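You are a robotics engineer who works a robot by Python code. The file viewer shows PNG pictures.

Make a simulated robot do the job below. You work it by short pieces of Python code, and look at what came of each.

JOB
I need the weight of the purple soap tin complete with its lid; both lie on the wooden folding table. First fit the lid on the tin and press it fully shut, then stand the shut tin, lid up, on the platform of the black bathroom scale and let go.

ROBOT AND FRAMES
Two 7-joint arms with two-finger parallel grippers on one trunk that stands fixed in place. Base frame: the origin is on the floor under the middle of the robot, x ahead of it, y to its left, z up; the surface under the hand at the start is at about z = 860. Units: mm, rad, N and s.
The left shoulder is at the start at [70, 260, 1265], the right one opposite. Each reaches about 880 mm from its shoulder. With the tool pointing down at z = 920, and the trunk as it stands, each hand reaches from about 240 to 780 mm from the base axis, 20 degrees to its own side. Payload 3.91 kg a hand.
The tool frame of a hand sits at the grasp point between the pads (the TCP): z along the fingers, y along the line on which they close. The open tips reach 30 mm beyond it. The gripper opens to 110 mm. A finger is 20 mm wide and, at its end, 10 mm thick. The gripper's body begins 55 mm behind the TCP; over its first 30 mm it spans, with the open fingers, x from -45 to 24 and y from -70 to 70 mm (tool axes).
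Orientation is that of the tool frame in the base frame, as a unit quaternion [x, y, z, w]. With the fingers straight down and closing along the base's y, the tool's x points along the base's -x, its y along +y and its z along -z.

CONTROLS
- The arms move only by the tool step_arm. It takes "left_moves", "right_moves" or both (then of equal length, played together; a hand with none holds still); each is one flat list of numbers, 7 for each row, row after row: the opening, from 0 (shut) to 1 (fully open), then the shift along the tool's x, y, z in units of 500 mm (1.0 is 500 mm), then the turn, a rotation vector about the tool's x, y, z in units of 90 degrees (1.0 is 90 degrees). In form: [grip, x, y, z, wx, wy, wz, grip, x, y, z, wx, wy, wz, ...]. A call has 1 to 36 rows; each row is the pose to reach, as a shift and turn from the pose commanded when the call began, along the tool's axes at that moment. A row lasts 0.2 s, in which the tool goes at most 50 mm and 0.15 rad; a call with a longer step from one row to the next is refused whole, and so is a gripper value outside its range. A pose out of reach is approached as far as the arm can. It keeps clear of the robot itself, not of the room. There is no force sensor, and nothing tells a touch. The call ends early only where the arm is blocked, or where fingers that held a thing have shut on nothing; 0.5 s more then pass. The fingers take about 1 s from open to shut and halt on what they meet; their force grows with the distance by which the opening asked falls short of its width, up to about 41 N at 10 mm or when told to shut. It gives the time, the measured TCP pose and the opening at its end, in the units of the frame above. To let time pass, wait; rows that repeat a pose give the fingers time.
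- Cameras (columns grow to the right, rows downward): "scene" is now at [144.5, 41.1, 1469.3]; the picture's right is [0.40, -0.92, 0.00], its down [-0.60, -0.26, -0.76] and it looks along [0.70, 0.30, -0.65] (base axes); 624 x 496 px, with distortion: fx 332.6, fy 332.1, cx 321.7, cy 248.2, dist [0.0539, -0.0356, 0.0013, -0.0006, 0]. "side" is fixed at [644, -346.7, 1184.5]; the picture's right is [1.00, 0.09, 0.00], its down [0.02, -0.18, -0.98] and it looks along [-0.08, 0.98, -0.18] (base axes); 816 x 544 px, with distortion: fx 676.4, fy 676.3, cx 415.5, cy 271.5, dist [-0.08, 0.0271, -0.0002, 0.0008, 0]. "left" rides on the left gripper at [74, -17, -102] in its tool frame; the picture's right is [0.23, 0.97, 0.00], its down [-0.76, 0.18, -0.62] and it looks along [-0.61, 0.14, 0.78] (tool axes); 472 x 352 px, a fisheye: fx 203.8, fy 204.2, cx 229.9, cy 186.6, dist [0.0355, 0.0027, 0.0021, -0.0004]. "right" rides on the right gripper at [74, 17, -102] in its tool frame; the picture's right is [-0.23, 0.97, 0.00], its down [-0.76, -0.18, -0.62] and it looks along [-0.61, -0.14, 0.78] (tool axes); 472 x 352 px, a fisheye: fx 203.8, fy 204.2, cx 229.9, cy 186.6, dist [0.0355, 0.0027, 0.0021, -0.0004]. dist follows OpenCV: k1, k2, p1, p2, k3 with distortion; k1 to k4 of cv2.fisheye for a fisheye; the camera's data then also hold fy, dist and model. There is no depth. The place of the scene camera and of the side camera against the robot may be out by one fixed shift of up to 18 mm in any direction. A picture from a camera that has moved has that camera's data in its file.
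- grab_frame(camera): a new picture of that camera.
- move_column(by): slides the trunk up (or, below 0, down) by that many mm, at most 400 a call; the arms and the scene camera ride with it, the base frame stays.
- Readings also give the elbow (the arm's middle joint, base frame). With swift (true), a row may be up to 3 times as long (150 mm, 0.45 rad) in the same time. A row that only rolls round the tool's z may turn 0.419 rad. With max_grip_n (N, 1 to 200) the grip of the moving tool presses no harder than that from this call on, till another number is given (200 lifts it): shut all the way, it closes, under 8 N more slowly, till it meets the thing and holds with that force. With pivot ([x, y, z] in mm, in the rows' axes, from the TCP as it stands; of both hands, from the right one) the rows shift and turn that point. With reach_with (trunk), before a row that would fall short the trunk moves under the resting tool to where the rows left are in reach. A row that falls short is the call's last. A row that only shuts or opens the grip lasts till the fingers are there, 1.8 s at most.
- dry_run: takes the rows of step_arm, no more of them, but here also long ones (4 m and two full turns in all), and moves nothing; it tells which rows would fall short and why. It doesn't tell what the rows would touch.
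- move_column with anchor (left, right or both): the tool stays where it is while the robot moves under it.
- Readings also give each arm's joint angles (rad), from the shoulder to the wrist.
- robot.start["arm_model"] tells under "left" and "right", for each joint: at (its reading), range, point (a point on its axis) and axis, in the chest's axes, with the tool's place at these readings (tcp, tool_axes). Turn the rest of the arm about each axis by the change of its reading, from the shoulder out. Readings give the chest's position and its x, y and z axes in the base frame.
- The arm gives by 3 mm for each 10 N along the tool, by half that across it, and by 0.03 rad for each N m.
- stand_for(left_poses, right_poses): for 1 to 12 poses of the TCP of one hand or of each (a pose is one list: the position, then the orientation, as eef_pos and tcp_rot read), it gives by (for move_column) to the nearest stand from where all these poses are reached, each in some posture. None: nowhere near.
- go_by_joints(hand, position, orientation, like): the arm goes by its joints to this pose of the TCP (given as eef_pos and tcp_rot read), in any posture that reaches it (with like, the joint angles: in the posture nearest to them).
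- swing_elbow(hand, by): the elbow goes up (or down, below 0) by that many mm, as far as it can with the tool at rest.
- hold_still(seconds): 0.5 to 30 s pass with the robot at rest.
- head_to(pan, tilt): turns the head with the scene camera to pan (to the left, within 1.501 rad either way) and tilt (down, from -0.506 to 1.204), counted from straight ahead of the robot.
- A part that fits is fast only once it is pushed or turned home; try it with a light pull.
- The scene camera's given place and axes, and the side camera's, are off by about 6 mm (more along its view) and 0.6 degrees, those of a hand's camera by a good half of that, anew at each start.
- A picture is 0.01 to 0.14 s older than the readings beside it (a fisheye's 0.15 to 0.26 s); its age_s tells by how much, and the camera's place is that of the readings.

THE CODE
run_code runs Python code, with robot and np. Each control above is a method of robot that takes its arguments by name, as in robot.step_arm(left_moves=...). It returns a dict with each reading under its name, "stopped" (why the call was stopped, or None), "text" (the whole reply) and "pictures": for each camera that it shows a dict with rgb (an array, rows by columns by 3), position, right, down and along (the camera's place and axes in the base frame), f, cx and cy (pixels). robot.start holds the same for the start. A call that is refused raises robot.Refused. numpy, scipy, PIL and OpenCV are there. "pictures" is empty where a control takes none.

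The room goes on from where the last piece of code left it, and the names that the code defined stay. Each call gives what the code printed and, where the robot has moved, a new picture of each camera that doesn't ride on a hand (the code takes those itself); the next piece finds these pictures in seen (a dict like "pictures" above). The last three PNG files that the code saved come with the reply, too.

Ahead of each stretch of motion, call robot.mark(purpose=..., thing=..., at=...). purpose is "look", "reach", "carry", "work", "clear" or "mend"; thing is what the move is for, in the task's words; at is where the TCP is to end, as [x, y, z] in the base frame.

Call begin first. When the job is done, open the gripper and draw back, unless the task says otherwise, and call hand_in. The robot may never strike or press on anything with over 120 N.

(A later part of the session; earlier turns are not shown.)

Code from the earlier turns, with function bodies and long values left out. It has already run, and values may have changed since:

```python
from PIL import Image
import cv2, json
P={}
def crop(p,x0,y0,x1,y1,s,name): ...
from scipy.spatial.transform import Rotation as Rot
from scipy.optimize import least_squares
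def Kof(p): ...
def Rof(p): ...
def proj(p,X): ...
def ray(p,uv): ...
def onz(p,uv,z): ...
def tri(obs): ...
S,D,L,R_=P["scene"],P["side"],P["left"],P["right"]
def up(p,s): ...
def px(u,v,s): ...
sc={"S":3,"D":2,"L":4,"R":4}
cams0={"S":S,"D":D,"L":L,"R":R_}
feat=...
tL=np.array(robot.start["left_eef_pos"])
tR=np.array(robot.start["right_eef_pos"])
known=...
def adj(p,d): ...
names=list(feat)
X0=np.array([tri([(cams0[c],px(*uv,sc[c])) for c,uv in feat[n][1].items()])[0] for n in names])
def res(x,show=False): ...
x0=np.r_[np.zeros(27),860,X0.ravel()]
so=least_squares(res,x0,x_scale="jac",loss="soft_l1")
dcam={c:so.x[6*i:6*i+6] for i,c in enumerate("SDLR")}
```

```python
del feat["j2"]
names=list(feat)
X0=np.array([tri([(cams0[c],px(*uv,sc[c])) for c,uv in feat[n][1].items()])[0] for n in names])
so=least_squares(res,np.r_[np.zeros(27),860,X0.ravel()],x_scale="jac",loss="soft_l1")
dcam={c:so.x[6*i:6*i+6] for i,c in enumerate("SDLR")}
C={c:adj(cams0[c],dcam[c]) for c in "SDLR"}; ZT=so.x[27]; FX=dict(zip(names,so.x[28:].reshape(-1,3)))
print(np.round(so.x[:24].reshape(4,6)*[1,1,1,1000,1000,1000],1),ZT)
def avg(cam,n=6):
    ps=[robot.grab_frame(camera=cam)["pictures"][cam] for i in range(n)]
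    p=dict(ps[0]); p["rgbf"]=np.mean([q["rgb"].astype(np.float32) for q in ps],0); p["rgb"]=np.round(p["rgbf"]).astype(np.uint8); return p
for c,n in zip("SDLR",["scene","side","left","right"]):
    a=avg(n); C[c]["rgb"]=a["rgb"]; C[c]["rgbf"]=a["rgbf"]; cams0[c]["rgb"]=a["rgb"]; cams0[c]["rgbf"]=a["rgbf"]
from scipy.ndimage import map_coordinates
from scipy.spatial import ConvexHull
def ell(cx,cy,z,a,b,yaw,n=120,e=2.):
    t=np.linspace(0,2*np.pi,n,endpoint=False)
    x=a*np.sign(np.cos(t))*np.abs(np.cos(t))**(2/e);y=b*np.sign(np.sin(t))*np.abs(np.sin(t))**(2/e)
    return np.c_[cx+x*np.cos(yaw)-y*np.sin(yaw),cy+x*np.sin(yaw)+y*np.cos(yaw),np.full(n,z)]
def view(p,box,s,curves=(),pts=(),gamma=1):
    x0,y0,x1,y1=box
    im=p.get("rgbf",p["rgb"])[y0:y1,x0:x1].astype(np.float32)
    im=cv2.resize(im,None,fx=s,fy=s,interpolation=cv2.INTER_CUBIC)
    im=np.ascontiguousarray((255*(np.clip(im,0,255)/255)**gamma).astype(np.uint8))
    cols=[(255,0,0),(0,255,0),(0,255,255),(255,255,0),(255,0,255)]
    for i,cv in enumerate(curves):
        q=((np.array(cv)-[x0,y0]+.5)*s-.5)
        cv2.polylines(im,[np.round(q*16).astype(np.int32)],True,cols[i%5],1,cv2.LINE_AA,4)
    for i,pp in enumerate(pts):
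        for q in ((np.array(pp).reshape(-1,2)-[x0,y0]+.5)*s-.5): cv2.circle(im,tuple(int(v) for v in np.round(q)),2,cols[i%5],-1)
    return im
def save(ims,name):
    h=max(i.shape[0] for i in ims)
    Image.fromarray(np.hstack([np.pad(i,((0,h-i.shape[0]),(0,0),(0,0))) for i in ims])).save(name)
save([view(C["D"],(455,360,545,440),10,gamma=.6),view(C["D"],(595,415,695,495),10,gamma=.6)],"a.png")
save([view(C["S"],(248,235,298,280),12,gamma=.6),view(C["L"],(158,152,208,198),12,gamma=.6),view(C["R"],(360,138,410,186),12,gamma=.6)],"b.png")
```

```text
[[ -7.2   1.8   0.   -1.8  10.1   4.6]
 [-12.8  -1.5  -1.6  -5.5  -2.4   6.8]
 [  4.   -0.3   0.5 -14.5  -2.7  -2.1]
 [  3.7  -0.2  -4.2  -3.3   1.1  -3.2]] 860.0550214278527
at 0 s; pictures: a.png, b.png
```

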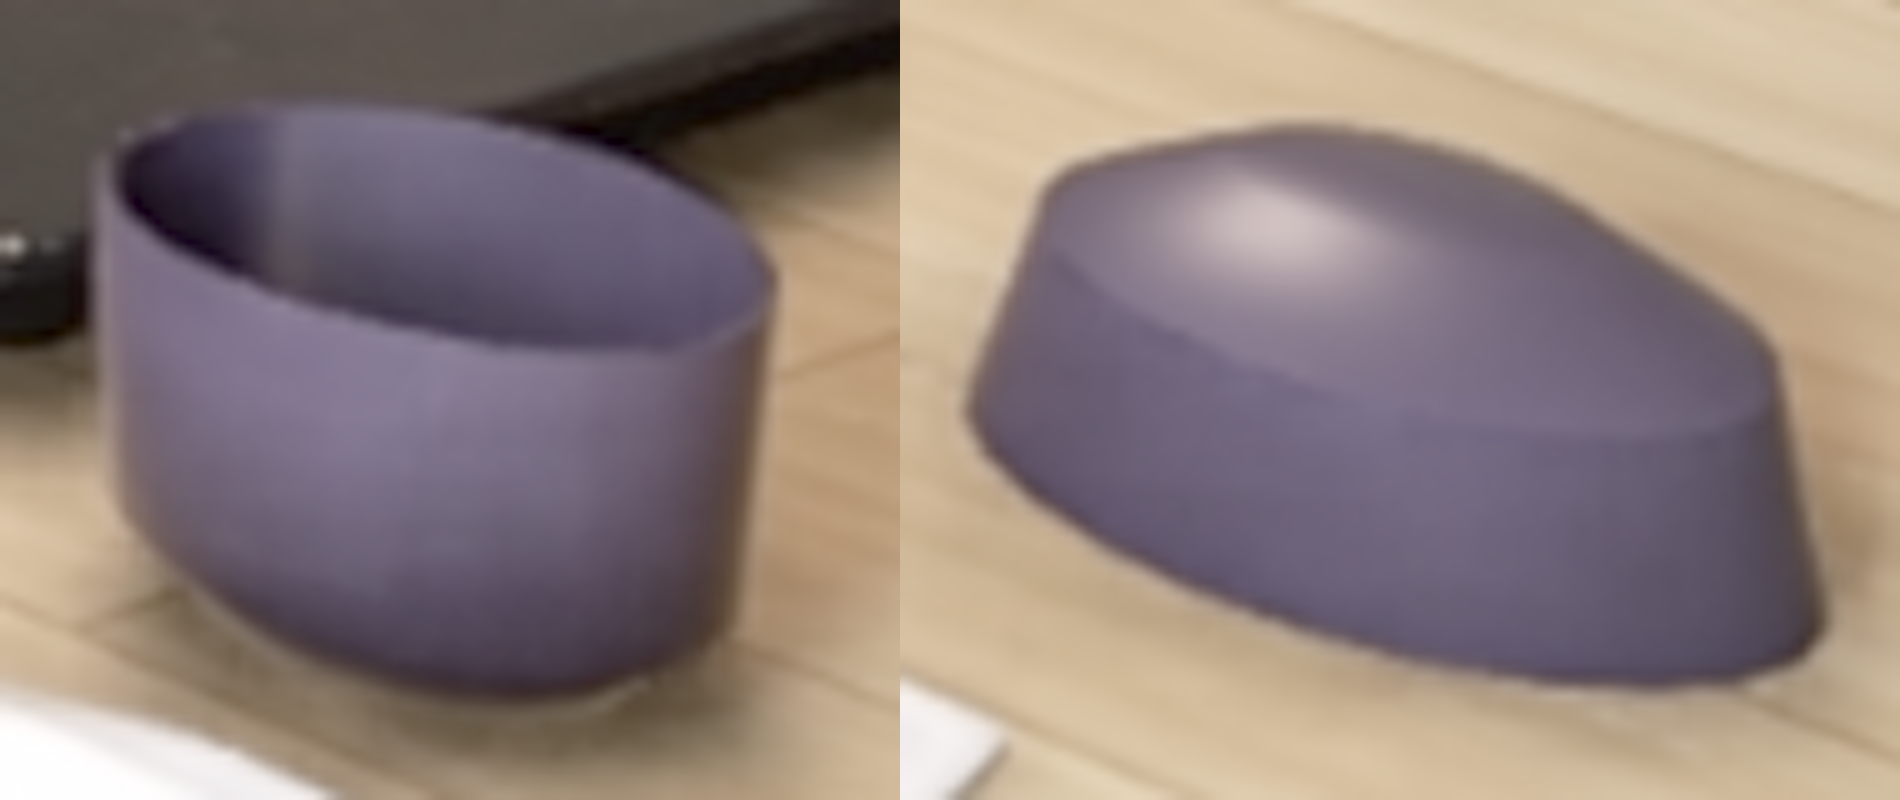

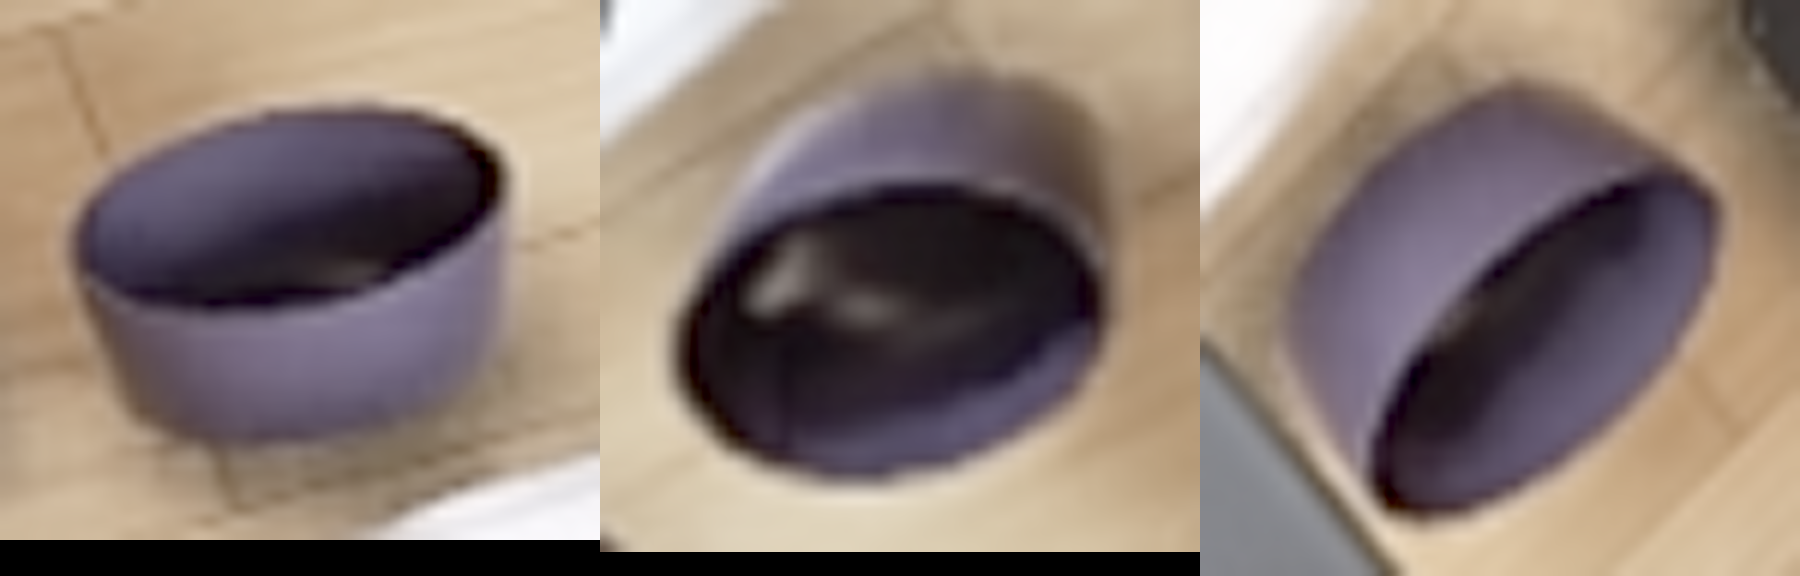

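```python
def cp(pts,box,s,off=0): return (np.array(pts,float)-[off,0]+.5)/s-.5+box[:2]
def dist_poly(pts,poly):
    a=poly;b=np.roll(poly,-1,0);ab=b-a
    t=np.clip(((pts[:,None]-a)*ab).sum(2)/np.maximum((ab*ab).sum(1),1e-12),0,1)
    d=pts[:,None]-(a+t[...,None]*ab); n=np.linalg.norm(d,axis=2); i=n.argmin(1); k=np.arange(len(pts))
    area=np.sum(a[:,0]*b[:,1]-a[:,1]*b[:,0])
    sg=-np.sign(ab[i,0]*d[k,i,1]-ab[i,1]*d[k,i,0])*np.sign(area)
    return n[k,i]*sg
def hull(q): return q[ConvexHull(q).vertices]
rim_out={"D":cp([(100,175),(135,135),(200,112),(300,100),(400,103),(500,118),(600,146),(700,195),(755,243),(779,285)],(455,360),10),
"S":cp([(72,250),(95,195),(150,155),(230,120),(330,104),(420,110),(480,135),(508,180)],(248,235),12),
"L":cp([(673,350),(690,410),(750,462),(850,484),(950,468),(1040,415),(1095,355),(1108,290)],(158,152),12,600),
"R":cp([(1368,480),(1410,520),(1480,510),(1560,465),(1640,390),(1700,300),(1722,220)],(360,138),12,1200)}
rim_in={"D":cp([(118,185),(140,218),(200,262),(300,302),(400,329),(500,346),(600,353),(680,345)],(455,360),10),
"S":cp([(100,280),(160,307),(240,311),(320,300),(400,273),(470,230)],(248,235),12),
"L":cp([(710,265),(770,220),(850,190),(930,180),(1010,195),(1075,240)],(158,152),12,600),
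"R":cp([(1380,420),(1420,345),(1480,275),(1550,213),(1620,175)],(360,138),12,1200)}
def rt(x):
    r=[]
    for c in "SDLR":
        r+=list(dist_poly(rim_out[c],proj(C[c],ell(*x[:6]))))
        r+=list(dist_poly(rim_in[c],proj(C[c],ell(x[0],x[1],x[2],x[3]-x[6],x[4]-x[6],x[5]))))
    return np.array(r)
st=least_squares(rt,[665,405,910,48,33,-.9,1.5]); tin=st.x; print(tin,np.degrees(tin[5]),np.std(st.fun))
lb={"D":cp([(968,410),(985,455),(1050,510),(1150,570),(1280,625),(1400,660),(1520,681),(1640,689),(1740,680),(1805,655),(1826,620)],(595,415),10,900),
"S":cp([(638,275),(650,303),(690,320),(740,325),(800,320)],(235,210),8)}
lt={"D":cp([(1040,210),(1065,258),(1130,305),(1220,350),(1330,390),(1450,420),(1570,435),(1680,432),(1750,410),(1778,370)],(595,415),10,900),
"S":cp([(655,225),(675,250),(730,262),(790,255)],(235,210),8)}
def rl(x):
    r=[]
    for c in "SD":
        r+=list(dist_poly(lb[c],proj(C[c],ell(*x[:6]))))
        r+=list(dist_poly(lt[c],proj(C[c],ell(x[0],x[1],x[6],x[7],x[8],x[5]))))
    r.append((x[2]-ZT)/1)
    return np.array(r)
sl=least_squares(rl,[812,305,860,52,36,-.9,885,48,32]); lid=sl.x; print(lid,np.degrees(lid[5]),np.std(sl.fun))
for z in (890,895,900,905): print(z,(proj(C["D"],[lid[0],lid[1],z])-[595,415]+.5)*10+[900,0])
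def tinc(p,t=None):
    t=tin if t is None else t
    return [proj(p,ell(*t[:6])),proj(p,ell(t[0],t[1],ZT,t[3],t[4],t[5]))]
def lidc(p,x=None):
    x=lid if x is None else x
    return [proj(p,ell(*x[:6])),proj(p,ell(x[0],x[1],x[6],x[7],x[8],x[5]))]
save([view(C["D"],(455,360,545,440),10,tinc(C["D"]),gamma=.6),view(C["D"],(595,415,695,495),10,lidc(C["D"]),gamma=.6)],"a.png")
save([view(C["S"],(248,220,358,280),8,tinc(C["S"])+lidc(C["S"]),gamma=.6),view(C["L"],(130,152,208,208),8,tinc(C["L"])+lidc(C["L"]),gamma=.6),view(C["R"],(360,138,410,186),8,tinc(C["R"]),gamma=.6)],"b.png")
print("scale corners",onz(C["S"],[px(*u,3) for u in [(328,908),(733,803),(672,620),(352,680)]],883))
print("jug",onz(C["S"],[px(815,645,3)],860),onz(C["D"],[px(1308,778,2)],860))
print("white thing",tri([(C["S"],px(975,606,3)),(C["D"],px(1502,822,2))]))
```

```text
[657.57 407.62 910.49  45.48  31.67  -0.85   0.24] -48.788354029350224 0.5421924157127841
[806.23 310.71 859.95  46.64  32.93  -0.81 883.8   39.48  28.28] -46.3098291668311 0.15198664730471415
890 [[1405.18  225.09]]
895 [[1408.88  179.63]]
900 [[1412.57  134.02]]
905 [[1416.27   88.26]]
scale corners [[393.03 672.62 883.  ]
 [604.63 460.76 883.  ]
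 [808.23 669.84 883.  ]
 [603.6  884.27 883.  ]]
jug [[855.79 530.76 860.  ]] [[872.71 536.42 860.  ]]
white thing (array([942.43, 386.42, 892.48]), [array([-0.1,  0.4]), array([ 0.7, -0.9])])
at 0 s; pictures: a.png, b.png
```

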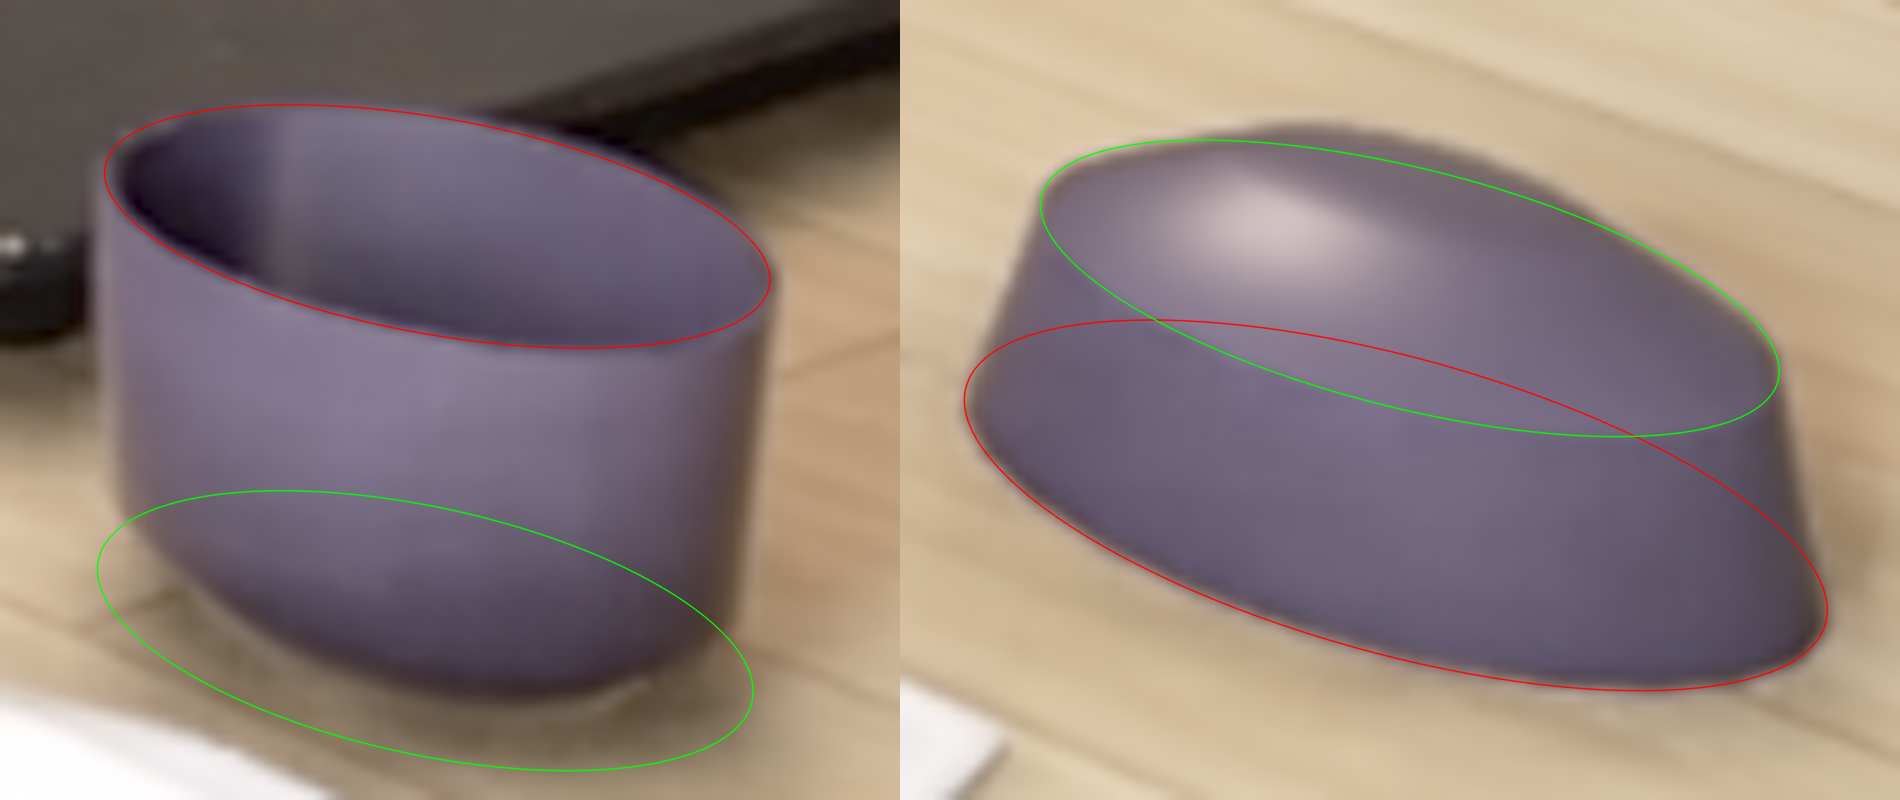

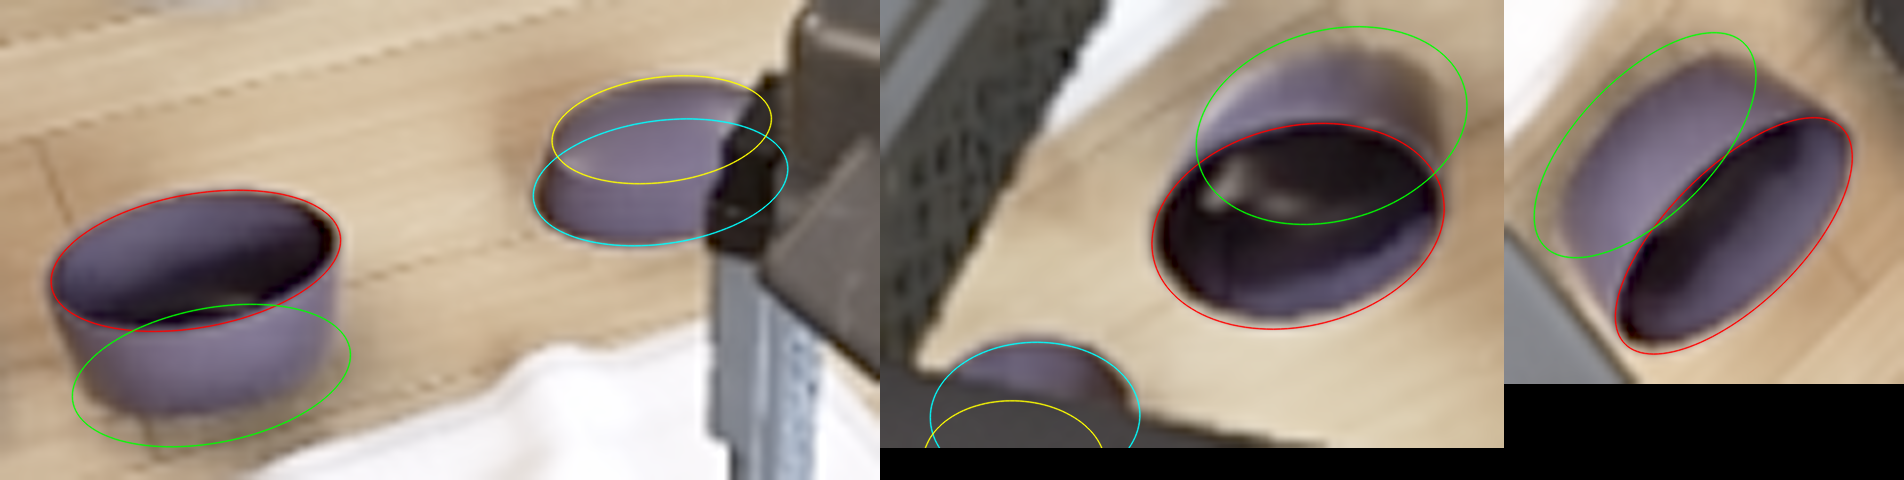

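```python
def rl2(x): return rl(x)[:-1]
s2=least_squares(rl2,lid); print(s2.x,np.std(s2.fun))
def toolR(head,tilt):
    # head: heading of tool -x (horizontal); tilt: fingers lean toward heading
    return Rot.from_euler("z",head)*Rot.from_euler("y",-tilt)*Rot.from_quat([0,1,0,0])
print(toolR(np.radians(-47),np.radians(30)).as_matrix())
for hd in (-47,43):
  for t in (0,10,15,20,25,30,35,40,45):
    Rr=toolR(np.radians(hd),np.radians(t)); z=Rr.as_matrix()[:,2]
    poses=[list(np.array(c)-z*25)+list(Rr.as_quat()) for c in ([806,311,870],[806,311,930],[657,407,915],[600,670,895])]
    out=[]
    for ps in (poses[:1],poses[:3],poses):
        r=robot.stand_for(left_poses=[[float(v) for v in p] for p in ps]); out.append(r["text"][:90])
    print(hd,t,out)
```

```text
[806.44 311.23 859.38  46.38  32.51  -0.79 883.39  39.31  28.05] 0.1468665668756089
[[-0.59  0.73  0.34]
 [ 0.63  0.68 -0.37]
 [-0.5   0.   -0.87]]
-47 0 ['by: None', 'by: None', 'by: None']
-47 10 ['by: None', 'by: None', 'by: None']
-47 15 ['by: None', 'by: None', 'by: None']
-47 20 ['by: None', 'by: None', 'by: None']
-47 25 ['by: None', 'by: None', 'by: None']
-47 30 ['by: None', 'by: None', 'by: None']
-47 35 ['by: None', 'by: None', 'by: None']
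-47 40 ['by: None', 'by: None', 'by: None']
-47 45 ['by: -200.0', 'by: -200.0', 'by: None']
43 0 ['by: None', 'by: None', 'by: None']
43 10 ['by: None', 'by: None', 'by: None']
43 15 ['by: None', 'by: None', 'by: None']
43 20 ['by: None', 'by: None', 'by: None']
43 25 ['by: None', 'by: None', 'by: None']
43 30 ['by: None', 'by: None', 'by: None']
43 35 ['by: -200.0', 'by: None', 'by: None']
43 40 ['by: -200.0', 'by: -100.0', 'by: -100.0']
43 45 ['by: -200.0', 'by: -200.0', 'by: -200.0']
at 0 s; pictures: scene, side
```

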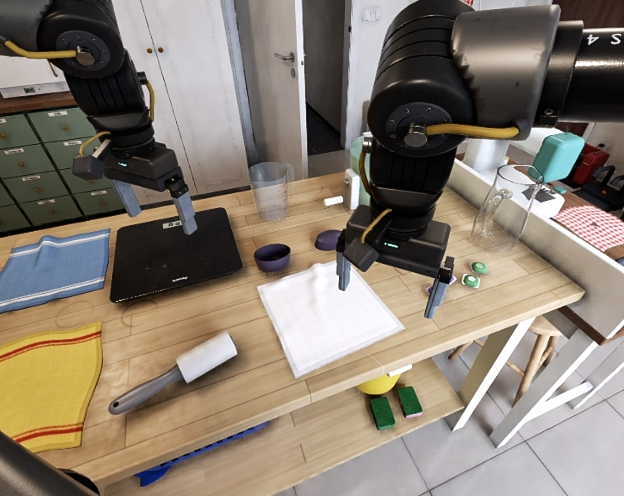

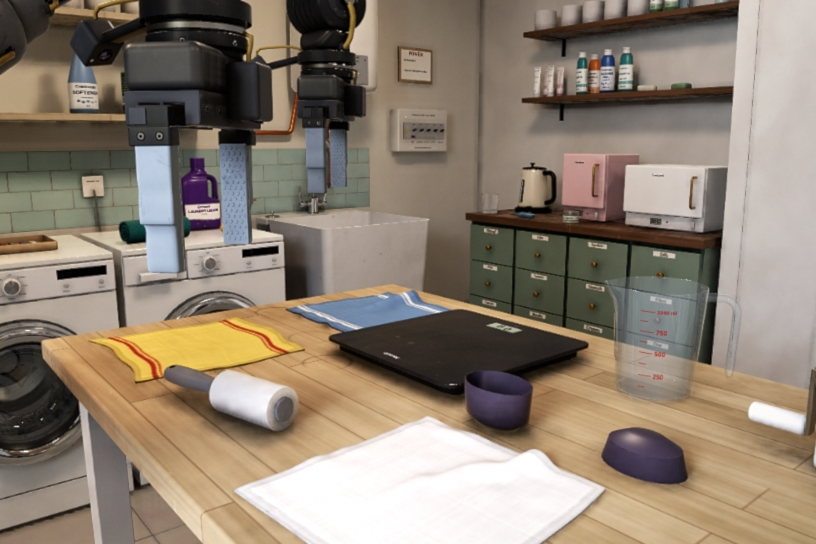

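```python
AM=robot.start["arm_model"]
def fk(q,hand="left",zc=1264.8):
    m=AM[hand]; Rm=np.eye(3); t=np.zeros(3); pts=[]
    for i in range(7):
        p=np.array(m["point"][i]); a=np.array(m["axis"][i]); a=a/np.linalg.norm(a)
        pts.append(Rm@p+t)
        Ri=Rot.from_rotvec(a*(q[i]-m["at"][i])).as_matrix()
        t=t+Rm@(p-Ri@p); Rm=Rm@Ri
    o=np.array([0,0,zc])
    return Rm@np.array(m["tcp"])+t+o, Rm@np.array(m["tool_axes"]).T, np.array(pts)+o
def ik(pos,Rr,zc,q0,hand="left",w=0.05):
    rg=np.array(AM[hand]["range"]); q0=np.array(q0)
    def f(q):
        p,Rm,_=fk(q,hand,zc)
        return np.r_[p-pos,300*Rot.from_matrix(Rm@Rr.as_matrix().T).as_rotvec(),w*(q-q0)]
    s=least_squares(f,np.clip(q0,rg[:,0]+.03,rg[:,1]-.03),bounds=(rg[:,0]+.02,rg[:,1]-.02),max_nfev=60)
    return s.x,np.linalg.norm(s.fun[:6])
q0=np.array(robot.start["left_joint angles"])
for q4 in (0.04,0.2,0.3,0.4,0.5,0.6,0.8,1.0,1.89):
    q=q0.copy();q[3]=q4;q[4]=0
    p,Rm,pts=fk(q); print(q4,np.linalg.norm(pts[4]-pts[1]),np.linalg.norm(pts[5]-pts[1]))
print(np.linalg.norm(np.diff(pts,axis=0),axis=1))
for hd in (-47,-35,-20,0,43):
  for t in (10,20,25,30,35,40,45,50):
    Rr=toolR(np.radians(hd),np.radians(t)); z=Rr.as_matrix()[:,2]
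    pos=np.array([806,311,868])-z*25
    w_=pos-190*z
    out=[]
    for zc in (1115,1065,1015):
        q,e=ik(pos,Rr,zc,q0); out.append((round(e,1),round(np.linalg.norm(w_-[70,260,zc]))))
    print(hd,t,out,q,fk(q,zc=zc)[2][3])
```

```text
0.04 611.5924060474069 689.1374230523301
0.2 613.7901357660536 690.8249830870552
0.3 613.2820421333181 689.6572892796647
0.4 611.3275265186625 686.7828565944084
0.5 607.9323074473398 682.2090848919864
0.6 603.1063443012902 675.9477563042465
0.8 589.2233177525134 658.4313445662084
1.0 569.8436919443421 634.4146277526368
1.89 424.7977172880997 456.7186027249953
[ 72.3  113.46 266.73 234.16  77.57  55.  ]
-47 10 [(np.float64(138.5), 716), (np.float64(129.9), 715), (np.float64(127.5), 718)] [-1.13  2.55  1.01  1.17 -0.96  0.43  1.47] [ 373.6   450.45 1139.75]
-47 20 [(np.float64(111.6), 695), (np.float64(100.0), 694), (np.float64(95.5), 696)] [-1.13  2.55  0.94  1.14 -0.79  0.5   1.53] [ 373.75  451.46 1137.82]
-47 25 [(np.float64(100.1), 686), (np.float64(86.5), 684), (np.float64(80.4), 686)] [-1.13  2.55  0.9   1.13 -0.69  0.53  1.57] [ 373.79  452.15 1136.63]
-47 30 [(np.float64(90.6), 678), (np.float64(74.5), 675), (np.float64(66.3), 676)] [-1.13  2.55  0.85  1.12 -0.57  0.56  1.63] [ 373.79  453.   1135.27]
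-47 35 [(np.float64(83.2), 671), (np.float64(64.5), 667), (np.float64(53.5), 668)] [-1.13  2.55  0.79  1.12 -0.43  0.58  1.69] [ 373.72  454.06 1133.73]
-47 40 [(np.float64(78.5), 665), (np.float64(57.1), 660), (np.float64(42.8), 660)] [-1.13  2.55  0.72  1.11 -0.28  0.59  1.77] [ 373.55  455.37 1132.01]
-47 45 [(np.float64(76.6), 660), (np.float64(52.8), 654), (np.float64(35.1), 653)] [-1.13  2.55  0.64  1.12 -0.1   0.59  1.86] [ 373.23  456.97 1130.15]
-47 50 [(np.float64(77.5), 656), (np.float64(51.8), 649), (np.float64(31.1), 647)] [-1.13  2.55  0.55  1.13  0.08  0.55  1.95] [ 372.73  458.82 1128.25]
-35 10 [(np.float64(136.5), 710), (np.float64(127.7), 709), (np.float64(125.1), 712)] [-1.13  2.55  1.02  1.18 -0.97  0.39  1.67] [ 373.57  450.31 1140.04]
-35 20 [(np.float64(107.4), 684), (np.float64(95.6), 682), (np.float64(90.7), 684)] [-1.13  2.55  0.97  1.17 -0.82  0.41  1.72] [ 373.71  451.1  1138.48]
-35 25 [(np.float64(94.7), 672), (np.float64(80.8), 670), (np.float64(74.4), 671)] [-1.13  2.55  0.93  1.17 -0.73  0.42  1.76] [ 373.77  451.63 1137.5 ]
-35 30 [(np.float64(83.7), 660), (np.float64(67.4), 658), (np.float64(58.9), 659)] [-1.13  2.55  0.89  1.16 -0.63  0.43  1.8 ] [ 373.8   452.31 1136.36]
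-35 35 [(np.float64(74.8), 650), (np.float64(55.8), 647), (np.float64(44.6), 647)] [-1.13  2.55  0.84  1.17 -0.51  0.43  1.84] [ 373.79  453.16 1135.03]
-35 40 [(np.float64(68.3), 642), (np.float64(46.4), 637), (np.float64(32.0), 637)] [-1.13  2.55  0.78  1.17 -0.38  0.42  1.9 ] [ 373.7   454.24 1133.48]
-35 45 [(np.float64(64.5), 634), (np.float64(39.8), 629), (np.float64(21.9), 627)] [-1.13  2.55  0.7   1.18 -0.23  0.4   1.96] [ 373.5   455.62 1131.7 ]
-35 50 [(np.float64(63.6), 628), (np.float64(36.4), 621), (np.float64(15.0), 619)] [-1.13  2.55  0.62  1.2  -0.06  0.36  2.02] [ 373.14  457.32 1129.77]
-20 10 [(np.float64(136.2), 705), (np.float64(127.3), 704), (np.float64(124.5), 707)] [-1.13  2.55  1.04  1.2  -0.99  0.34  1.93] [ 373.52  450.12 1140.44]
-20 20 [(np.float64(106.6), 673), (np.float64(94.7), 671), (np.float64(89.5), 673)] [-1.13  2.55  1.    1.21 -0.86  0.31  1.97] [ 373.64  450.65 1139.35]
-20 25 [(np.float64(93.5), 658), (np.float64(79.6), 656), (np.float64(72.8), 658)] [-1.13  2.55  0.97  1.21 -0.79  0.29  1.99] [ 373.7   451.01 1138.64]
-20 30 [(np.float64(81.8), 644), (np.float64(65.7), 641), (np.float64(57.0), 642)] [-1.13  2.55  0.94  1.22 -0.71  0.26  2.02] [ 373.75  451.48 1137.78]
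-20 35 [(np.float64(72.0), 631), (np.float64(53.2), 627), (np.float64(42.2), 628)] [-1.13  2.55  0.9   1.24 -0.62  0.23  2.05] [ 373.79  452.06 1136.77]
-20 40 [(np.float64(64.2), 620), (np.float64(42.7), 615), (np.float64(28.8), 614)] [-1.13  2.55  0.86  1.26 -0.52  0.19  2.08] [ 373.8   452.81 1135.55]
-20 45 [(np.float64(59.0), 609), (np.float64(34.5), 604), (np.float64(17.3), 602)] [-1.13  2.55  0.8   1.28 -0.4   0.15  2.12] [ 373.75  453.78 1134.12]
-20 50 [(np.float64(56.5), 601), (np.float64(29.1), 594), (np.float64(8.3), 591)] [-1.13  2.55  0.74  1.3  -0.28  0.09  2.15] [ 373.61  455.   1132.48]
0 10 [(np.float64(139.5), 701), (np.float64(130.6), 701), (np.float64(127.7), 704)] [-1.13  2.55  1.06  1.22 -1.03  0.28  2.27] [ 373.46  449.87 1140.98]
0 20 [(np.float64(113.3), 666), (np.float64(101.6), 664), (np.float64(96.3), 667)] [-1.13  2.55  1.04  1.26 -0.94  0.18  2.3 ] [ 373.52  450.11 1140.45]
0 25 [(np.float64(101.7), 649), (np.float64(88.4), 647), (np.float64(81.7), 649)] [-1.13  2.55  1.02  1.28 -0.89  0.13  2.31] [ 373.57  450.3  1140.05]
0 30 [(np.float64(91.6), 633), (np.float64(76.4), 631), (np.float64(67.9), 632)] [-1.13  2.55  1.01  1.3  -0.83  0.07  2.33] [ 373.62  450.56 1139.52]
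0 35 [(np.float64(83.0), 619), (np.float64(65.7), 615), (np.float64(55.3), 615)] [-1.13  2.55  0.98  1.33 -0.77  0.    2.35] [ 373.68  450.89 1138.87]
0 40 [(np.float64(76.1), 606), (np.float64(56.6), 601), (np.float64(44.0), 600)] [-1.13  2.55  0.95  1.36 -0.71 -0.07  2.38] [ 373.74  451.31 1138.08]
0 45 [(np.float64(71.2), 594), (np.float64(49.4), 588), (np.float64(34.3), 586)] [-1.13  2.55  0.92  1.4  -0.64 -0.15  2.39] [ 373.78  451.85 1137.13]
0 50 [(np.float64(68.5), 584), (np.float64(44.2), 577), (np.float64(26.5), 574)] [-1.13  2.55  0.88  1.44 -0.56 -0.24  2.41] [ 373.8   452.52 1136.02]
43 10 [(np.float64(161.8), 710), (np.float64(151.2), 709), (np.float64(147.4), 712)] [-1.13  2.55  1.09  1.25 -1.12  0.2   2.98] [ 373.31  449.43 1142.  ]
43 20 [(np.float64(155.1), 684), (np.float64(142.8), 682), (np.float64(137.1), 684)] [-1.13  2.55  1.11  1.31 -1.12  0.03  2.98] [ 373.25  449.29 1142.33]
43 25 [(np.float64(153.4), 672), (np.float64(140.2), 670), (np.float64(133.3), 671)] [-1.13  2.55  1.11  1.34 -1.12 -0.05  2.98] [ 373.25  449.29 1142.33]
43 30 [(np.float64(152.7), 661), (np.float64(138.7), 658), (np.float64(130.6), 659)] [-1.13  2.55  1.1   1.37 -1.11 -0.13  2.98] [ 373.27  449.34 1142.22]
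43 35 [(np.float64(153.2), 651), (np.float64(138.2), 647), (np.float64(128.9), 647)] [-1.13  2.55  1.09  1.4  -1.1  -0.2   2.98] [ 373.31  449.43 1141.99]
43 40 [(np.float64(154.6), 642), (np.float64(138.9), 637), (np.float64(128.3), 637)] [-1.13  2.55  1.08  1.43 -1.08 -0.28  2.98] [ 373.36  449.58 1141.65]
43 45 [(np.float64(157.0), 634), (np.float64(140.5), 629), (np.float64(128.8), 627)] [-1.13  2.55  1.07  1.46 -1.06 -0.37  2.98] [ 373.42  449.77 1141.21]
43 50 [(np.float64(160.2), 628), (np.float64(143.0), 621), (np.float64(130.2), 619)] [-1.13  2.55  1.05  1.49 -1.04 -0.45  2.98] [ 373.5   450.02 1140.65]
at 0 s; pictures: none, as the robot has not moved
```

```python
rg=np.array(AM["left"]["range"])
rng=np.random.default_rng(0)
seeds=[[1.6,0.3,q3,0.5,q5,q6,q7] for q3 in (-1.5,-.5,0.5,1.5) for q5 in (0,) for q6 in (-.8,.8) for q7 in (-2,0,2)]
for hd,t in ((-46,25),(-46,30),(-46,35),(-46,40),(-46,45)):
    Rr=toolR(np.radians(hd),np.radians(t)); z=Rr.as_matrix()[:,2]
    pos=np.array([806,311,868])-z*25
    for zc in (1065,):
        print("==",hd,t,zc)
        sols=[]
        for s in seeds:
            q,e=ik(pos,Rr,zc,s)
            if e<3 and all(np.abs(q-o).max()>.3 for o in sols):
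                sols.append(q); print(round(e,1),q,fk(q,zc=zc)[2][3])
```

```text
== -46 25 1065
0.0 [ 1.53  0.21  0.29  0.05 -0.43 -1.34 -0.63] [ 438.86  347.32 1079.79]
0.0 [ 1.47  0.08  0.41  0.28  0.45 -1.48 -1.43] [ 447.01  301.1  1055.97]
== -46 30 1065
0.0 [ 1.51  0.26  0.28  0.05 -0.68 -1.25 -0.43] [ 434.85  363.51 1072.92]
0.0 [ 1.74  0.27 -2.4   0.43 -0.6   0.96  1.54] [ 438.27  342.02 1104.55]
0.0 [ 1.41  0.05  0.48  0.44  0.58 -1.52 -1.59] [ 446.51  291.85 1031.43]
0.0 [ 1.56  0.1   0.62  0.11  0.7  -1.28 -1.72] [ 444.42  317.19 1086.16]
0.0 [ 1.36  0.17  0.48  0.42 -0.6  -1.51 -0.52] [ 437.76  336.86 1012.73]
== -46 35 1065
0.0 [ 1.49  0.29  0.26  0.05 -0.85 -1.14 -0.3 ] [ 431.24  375.74 1066.89]
0.0 [ 1.71  0.33 -2.13  0.43 -0.78  0.82  1.3 ] [ 434.91  357.58 1100.05]
0.0 [ 1.35  0.02  0.55  0.59  0.59 -1.56 -1.64] [ 444.26  284.89 1008.3 ]
0.0 [ 1.35  0.22  0.49  0.37 -0.83 -1.4  -0.34] [ 433.44  355.55 1013.36]
0.0 [ 1.56  0.1   0.8   0.15  0.87 -1.21 -1.96] [ 443.99  321.15 1082.24]
== -46 40 1065
0.0 [ 1.48  0.32  0.21  0.05 -0.98 -1.01 -0.2 ] [ 427.93  385.54 1061.66]
0.0 [ 1.33  0.25  0.51  0.36 -0.96 -1.31 -0.25] [ 429.34  366.29 1006.2 ]
0.0 [ 1.69  0.43 -1.94  0.57 -0.79  0.68  1.25] [ 424.21  392.08 1096.46]
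0.0 [ 1.25  0.    0.66  0.79  0.17 -1.63 -1.32] [436.26 279.22 968.14]
0.0 [ 1.32  0.    0.63  0.67  0.62 -1.57 -1.72] [442.56 279.25 996.2 ]
0.0 [ 1.55  0.1   0.98  0.22  1.   -1.15 -2.16] [ 443.95  322.9  1075.52]
== -46 45 1065
0.0 [ 1.33  0.29  0.44  0.32 -1.08 -1.15 -0.15] [ 424.67  380.85 1006.02]
0.0 [ 1.66  0.53 -1.86  0.71 -0.7   0.6   1.28] [ 411.3   423.89 1088.41]
0.0 [ 1.22  0.01  0.84  0.82 -0.38 -1.62 -0.91] [431.47 288.09 953.44]
0.0 [ 1.59  0.43 -1.51  0.42 -1.03  0.49  0.89] [ 426.    390.61 1075.05]
0.0 [ 1.27 -0.02  0.73  0.79  0.5  -1.6  -1.67] [438.78 271.64 976.85]
0.0 [ 1.55  0.09  1.14  0.29  1.09 -1.1  -2.34] [ 444.    323.34 1068.76]
0.0 [ 1.23  0.11  0.81  0.66 -0.78 -1.53 -0.53] [429.69 322.2  961.86]
at 0 s; pictures: none, as the robot has not moved
```

```python
def toolF(head,tilt): return toolR(np.radians(head),np.radians(tilt))*Rot.from_euler("z",np.pi)
RG=toolF(-46,46); M=RG.as_matrix(); print(M)
corner=np.array([-10,0,30.])
g=np.array([806.3,311,862.5])-M@corner; print("grasp",g,"wrist dist",np.linalg.norm(g-190*M[:,2]-[70,260,1045]))
way=np.array([625,470,1000.])
for zc in (1065,1045):
  for q3 in (-1.6,-2.0,-2.4):
    q=np.array([1.8,.6,q3,.8,-.4,.6,-1.8]); print("--",zc,q3)
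    for nm,p,Rr in (("grasp",g,RG),("lift",g+[-30,20,80],RG),("tin",g+[-149,97,46],RG),("way",way,RG),("scale",[590,660,960],toolF(0,46))):
        q,e=ik(np.array(p),Rr,zc,q,w=.5); print(nm,round(e,1),q,fk(q,zc=zc)[2][3])
        if nm=="way": qw=q
for t in (44,45,46,48,50):
    Rr=toolF(-46,t); gg=np.array([806.3,311,862.5])-Rr.as_matrix()@corner
    print(t,robot.stand_for(left_poses=[[float(v) for v in list(gg)+list(Rr.as_quat())]])["text"])
qw,e=ik(way,RG,1065,[2.0,.7,-2.1,1.4,-.3,.6,-1.8],w=.5); print(qw,e)
for s in np.linspace(0,1,11):
    p,Rm,pts=fk(q0+(qw-q0)*s); print(round(s,1),p,Rm[:,2],Rm[:,0],pts[3])
```

```text
[[ 0.48 -0.72  0.5 ]
 [-0.5  -0.69 -0.52]
 [ 0.72  0.   -0.69]]
grasp [796.13 321.53 890.53] wrist dist 651.5050867893458
-- 1065 -1.6
grasp 0.0 [ 1.68  0.53 -1.9   0.73 -0.64  0.62 -1.8 ] [ 409.86  426.33 1091.94]
lift 0.0 [ 1.85  0.65 -1.89  0.91 -0.77  0.59 -1.78] [ 380.33  463.97 1142.42]
tin 0.0 [ 1.88  1.07 -1.88  1.45 -0.77  0.43 -1.78] [ 268.86  578.34 1120.06]
way 0.0 [ 2.06  1.11 -1.91  1.35 -0.95  0.57 -1.89] [ 245.25  586.32 1147.08]
scale 0.0 [ 2.07  1.36 -1.92  1.37 -0.92  0.06 -1.53] [ 168.7   623.93 1106.97]
-- 1065 -2.0
grasp 0.0 [ 1.71  0.54 -2.03  0.78 -0.51  0.64 -1.68] [ 407.53  429.67 1099.36]
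lift 0.0 [ 1.89  0.65 -2.03  0.96 -0.63  0.63 -1.67] [ 376.71  465.28 1152.76]
tin 0.0 [ 1.98  1.06 -2.05  1.46 -0.66  0.46 -1.73] [ 267.23  576.22 1135.88]
way 0.0 [ 2.16  1.1  -2.09  1.37 -0.84  0.61 -1.83] [ 240.57  584.86 1161.48]
scale 0.0 [ 2.2   1.35 -2.11  1.38 -0.87  0.09 -1.5 ] [ 166.92  623.12 1116.97]
-- 1065 -2.4
grasp 0.0 [ 1.74  0.54 -2.16  0.81 -0.38  0.66 -1.57] [ 406.12  430.81 1106.8 ]
lift 0.0 [ 1.94  0.64 -2.17  0.99 -0.49  0.66 -1.56] [ 374.    464.62 1163.12]
tin 0.0 [ 2.08  1.03 -2.23  1.48 -0.54  0.49 -1.66] [ 266.64  572.32 1152.83]
way 0.0 [ 2.26  1.08 -2.29  1.4  -0.7   0.64 -1.75] [ 236.66  581.75 1177.45]
scale 0.0 [ 2.35  1.33 -2.32  1.4  -0.81  0.12 -1.45] [ 165.37  621.53 1129.47]
-- 1045 -1.6
grasp 0.0 [ 1.72  0.53 -1.91  0.73 -0.66  0.63 -1.8 ] [ 408.99  425.7  1084.13]
lift 0.0 [ 1.88  0.63 -1.91  0.89 -0.79  0.62 -1.78] [ 380.04  459.56 1134.25]
tin 0.0 [ 1.93  1.07 -1.89  1.44 -0.8   0.45 -1.77] [ 268.35  576.7  1110.4 ]
way 0.0 [ 2.11  1.09 -1.93  1.32 -0.99  0.59 -1.89] [ 246.32  582.66 1138.46]
scale 0.0 [ 2.13  1.35 -1.94  1.35 -0.97  0.07 -1.53] [ 170.95  622.16 1096.  ]
-- 1045 -2.0
grasp 0.0 [ 1.75  0.54 -2.04  0.78 -0.54  0.66 -1.68] [ 406.3   429.25 1091.45]
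lift 0.0 [ 1.93  0.63 -2.05  0.94 -0.66  0.66 -1.67] [ 375.9   461.37 1143.96]
tin 0.0 [ 2.03  1.05 -2.06  1.45 -0.69  0.48 -1.72] [ 265.97  574.59 1125.96]
way 0.0 [ 2.21  1.08 -2.11  1.35 -0.87  0.63 -1.82] [ 240.93  581.2  1152.49]
scale 0.0 [ 2.27  1.33 -2.13  1.37 -0.91  0.1  -1.49] [ 168.55  621.21 1106.4 ]
-- 1045 -2.4
grasp 0.0 [ 1.78  0.54 -2.16  0.82 -0.4   0.68 -1.56] [ 404.51  430.6  1098.86]
lift 0.0 [ 1.97  0.63 -2.18  0.97 -0.51  0.69 -1.55] [ 372.66  461.2  1153.79]
tin 0.0 [ 2.12  1.03 -2.24  1.47 -0.57  0.51 -1.65] [ 264.54  570.7  1142.72]
way 0.0 [ 2.31  1.06 -2.3   1.38 -0.73  0.67 -1.75] [ 236.24  578.09 1168.  ]
scale 0.0 [ 2.4   1.31 -2.34  1.38 -0.84  0.14 -1.45] [ 166.29  619.36 1119.46]
44 by: -200.0
45 by: -200.0
46 by: -200.0
48 by: -200.0
50 by: -200.0
[ 2.27  1.08 -2.29  1.4  -0.7   0.64 -1.75] 0.000672451597129461
0.0 [ 446.66  473.97 1158.32] [ 0.  0. -1.] [-1. -0. -0.] [ 214.85  540.16 1475.92]
0.1 [ 422.94  540.89 1173.75] [ 0.12 -0.08 -0.99] [-0.97  0.19 -0.13] [ 145.21  573.   1465.86]
0.2 [ 400.02  586.13 1164.34] [ 0.24 -0.17 -0.95] [-0.87  0.39 -0.29] [  90.56  599.9  1432.42]
0.3 [ 390.83  606.99 1136.62] [ 0.34 -0.29 -0.89] [-0.67  0.6  -0.45] [  58.49  620.03 1384.31]
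0.4 [ 401.88  604.18 1102.65] [ 0.42 -0.4  -0.82] [-0.35  0.76 -0.55] [  52.25  632.98 1332.55]
0.5 [ 432.03  581.86 1075.  ] [ 0.46 -0.5  -0.73] [ 0.05  0.84 -0.54] [  70.23  638.73 1288.42]
0.6 [ 474.52  547.27 1062.6 ] [ 0.47 -0.58 -0.66] [ 0.46  0.8  -0.38] [ 106.32  637.67 1261.33]
0.7 [ 520.87  509.66 1069.15] [ 0.46 -0.63 -0.63] [ 0.77  0.63 -0.07] [ 151.3   630.51 1257.2 ]
0.8 [ 564.2   478.85 1094.52] [ 0.44 -0.64 -0.62] [0.9  0.32 0.31] [ 194.48  618.15 1277.68]
0.9 [ 600.16  463.6  1137.83] [ 0.45 -0.61 -0.65] [ 0.78 -0.08  0.62] [ 225.65  601.54 1320.04]
1.0 [ 625.   470.  1199.8] [ 0.5  -0.52 -0.69] [ 0.48 -0.5   0.72] [ 236.53  581.59 1377.91]
at 0 s; pictures: scene, side
```

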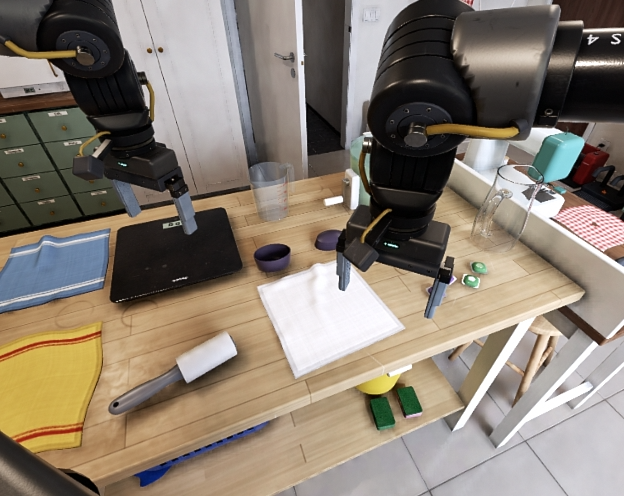

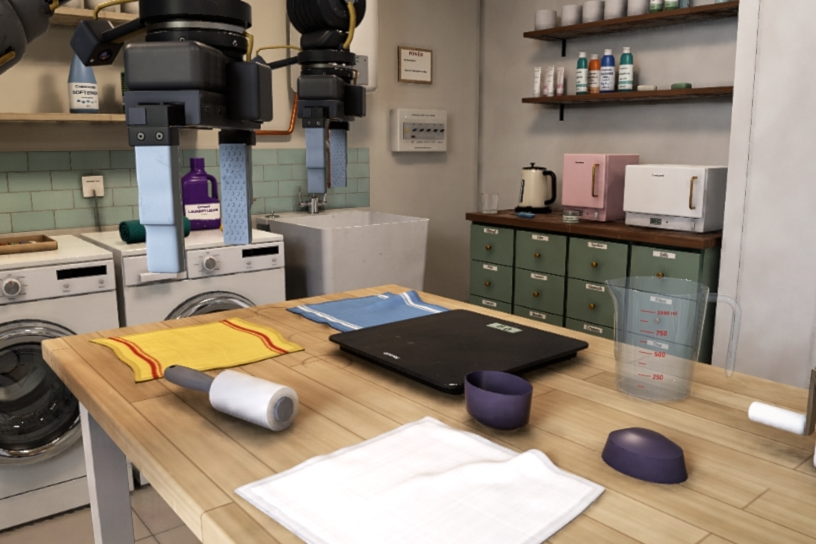

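```python
RG=toolF(-46,44)
way=np.array([622,478,1185.])
qw,e=ik(way,RG,1264.8,[2.1,1.1,-2.1,1.4,-.8,.6,-1.8],w=.5); print(qw,e)
fl=lambda v:[float(a) for a in v]
robot.mark(purpose="reach",thing="lid of the purple soap tin",at=[796,321,891])
try:
    r=robot.go_by_joints(hand="left",position=fl(way),orientation=fl(RG.as_quat()),like=fl(qw)); print(r["text"])
except robot.Refused as ex: print("refused",ex)
```

```text
[ 2.16  1.1  -2.12  1.36 -0.85  0.61 -1.85] 0.00016409166845670158
time: 5.4
left_eef_pos: [622.7, 478.5, 1184.9]
left_tcp_rot: [0.854, -0.362, 0.344, 0.147]
left_finger_gap: 110.0
left_joint angles: [2.128, 1.101, -2.068, 1.353, -0.883, 0.595, -1.871]
left_elbow: [243.8, 585.7, 1356.3]
right_eef_pos: [448.7, 84.0, 1138.8]
right_tcp_rot: [0.0, 1.0, -0.001, 0.001]
right_finger_gap: 110.2
right_joint angles: [2.053, -0.208, -1.731, 1.494, -1.342, 0.489, -2.993]
right_elbow: [395.7, -152.1, 1428.1]
trunk travel left (down, up): [-775.0, 165.0]
chest position: [-0.7, 0.3, 1265.0]
chest axes: [[1.0, 0.0, -0.0001], [0.0, 1.0, -0.0002], [0.0001, 0.0002, 1.0]]
head pan, tilt: [0.407, 0.71]
at 5 s; pictures: scene, side
```

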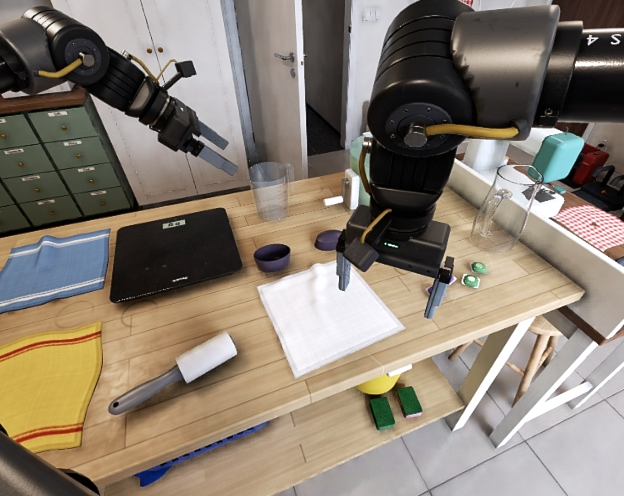

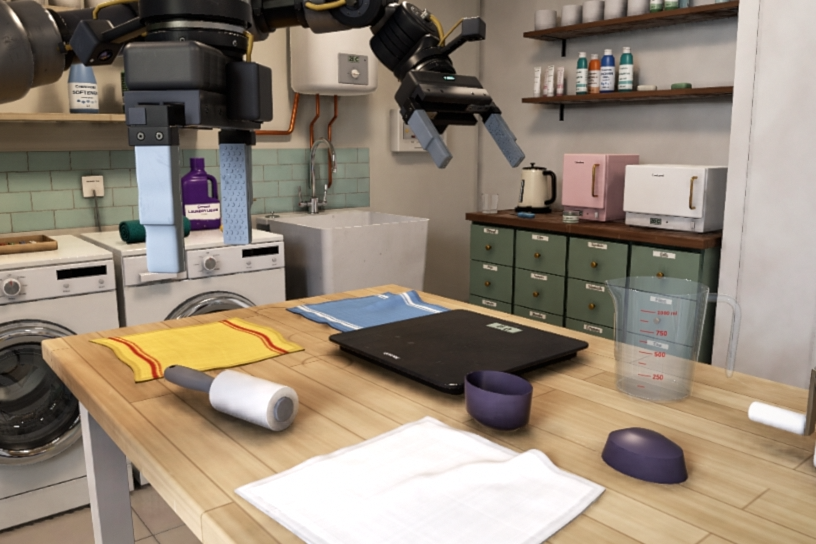

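```python
last=r
def pose(r,h="left"): return np.array(r[h+"_eef_pos"]),Rot.from_quat(r[h+"_tcp_rot"])
V={}
def snap(tag,cams=("left","side","scene")):
    for c in cams:
        p=avg(c); p["reading"]=last; V[tag+c]=p
snap("1")
print(last["left_tcp_rot"],V["1left"]["position"],V["1left"]["along"])
last=robot.move_column(by=-200); print(last["text"])
snap("2",("left","side","scene","right"))
up(V["1left"],4).save("a.png");up(V["2left"],4).save("b.png")
```

```text
[0.854, -0.362, 0.344, 0.147] [ 621.4  503.7 1308.7] [-0.03 -0.18 -0.98]
time: 8.4
left_eef_pos: [623.0, 477.9, 985.6]
left_tcp_rot: [0.855, -0.36, 0.343, 0.147]
left_finger_gap: 110.0
left_joint angles: [2.128, 1.101, -2.072, 1.353, -0.88, 0.595, -1.869]
left_elbow: [242.0, 586.3, 1157.0]
right_eef_pos: [448.5, 85.8, 939.9]
right_tcp_rot: [0.0, 1.0, -0.001, 0.001]
right_finger_gap: 110.2
right_joint angles: [2.053, -0.208, -1.733, 1.496, -1.34, 0.49, -2.991]
right_elbow: [394.1, -151.4, 1228.8]
trunk travel left (down, up): [-575.0, 365.0]
chest position: [-0.9, 1.2, 1065.7]
chest axes: [[1.0, 0.0, -0.0002], [0.0, 1.0, -0.0003], [0.0002, 0.0003, 1.0]]
head pan, tilt: [0.407, 0.71]
at 8 s; pictures: scene, side, a.png, b.png
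```

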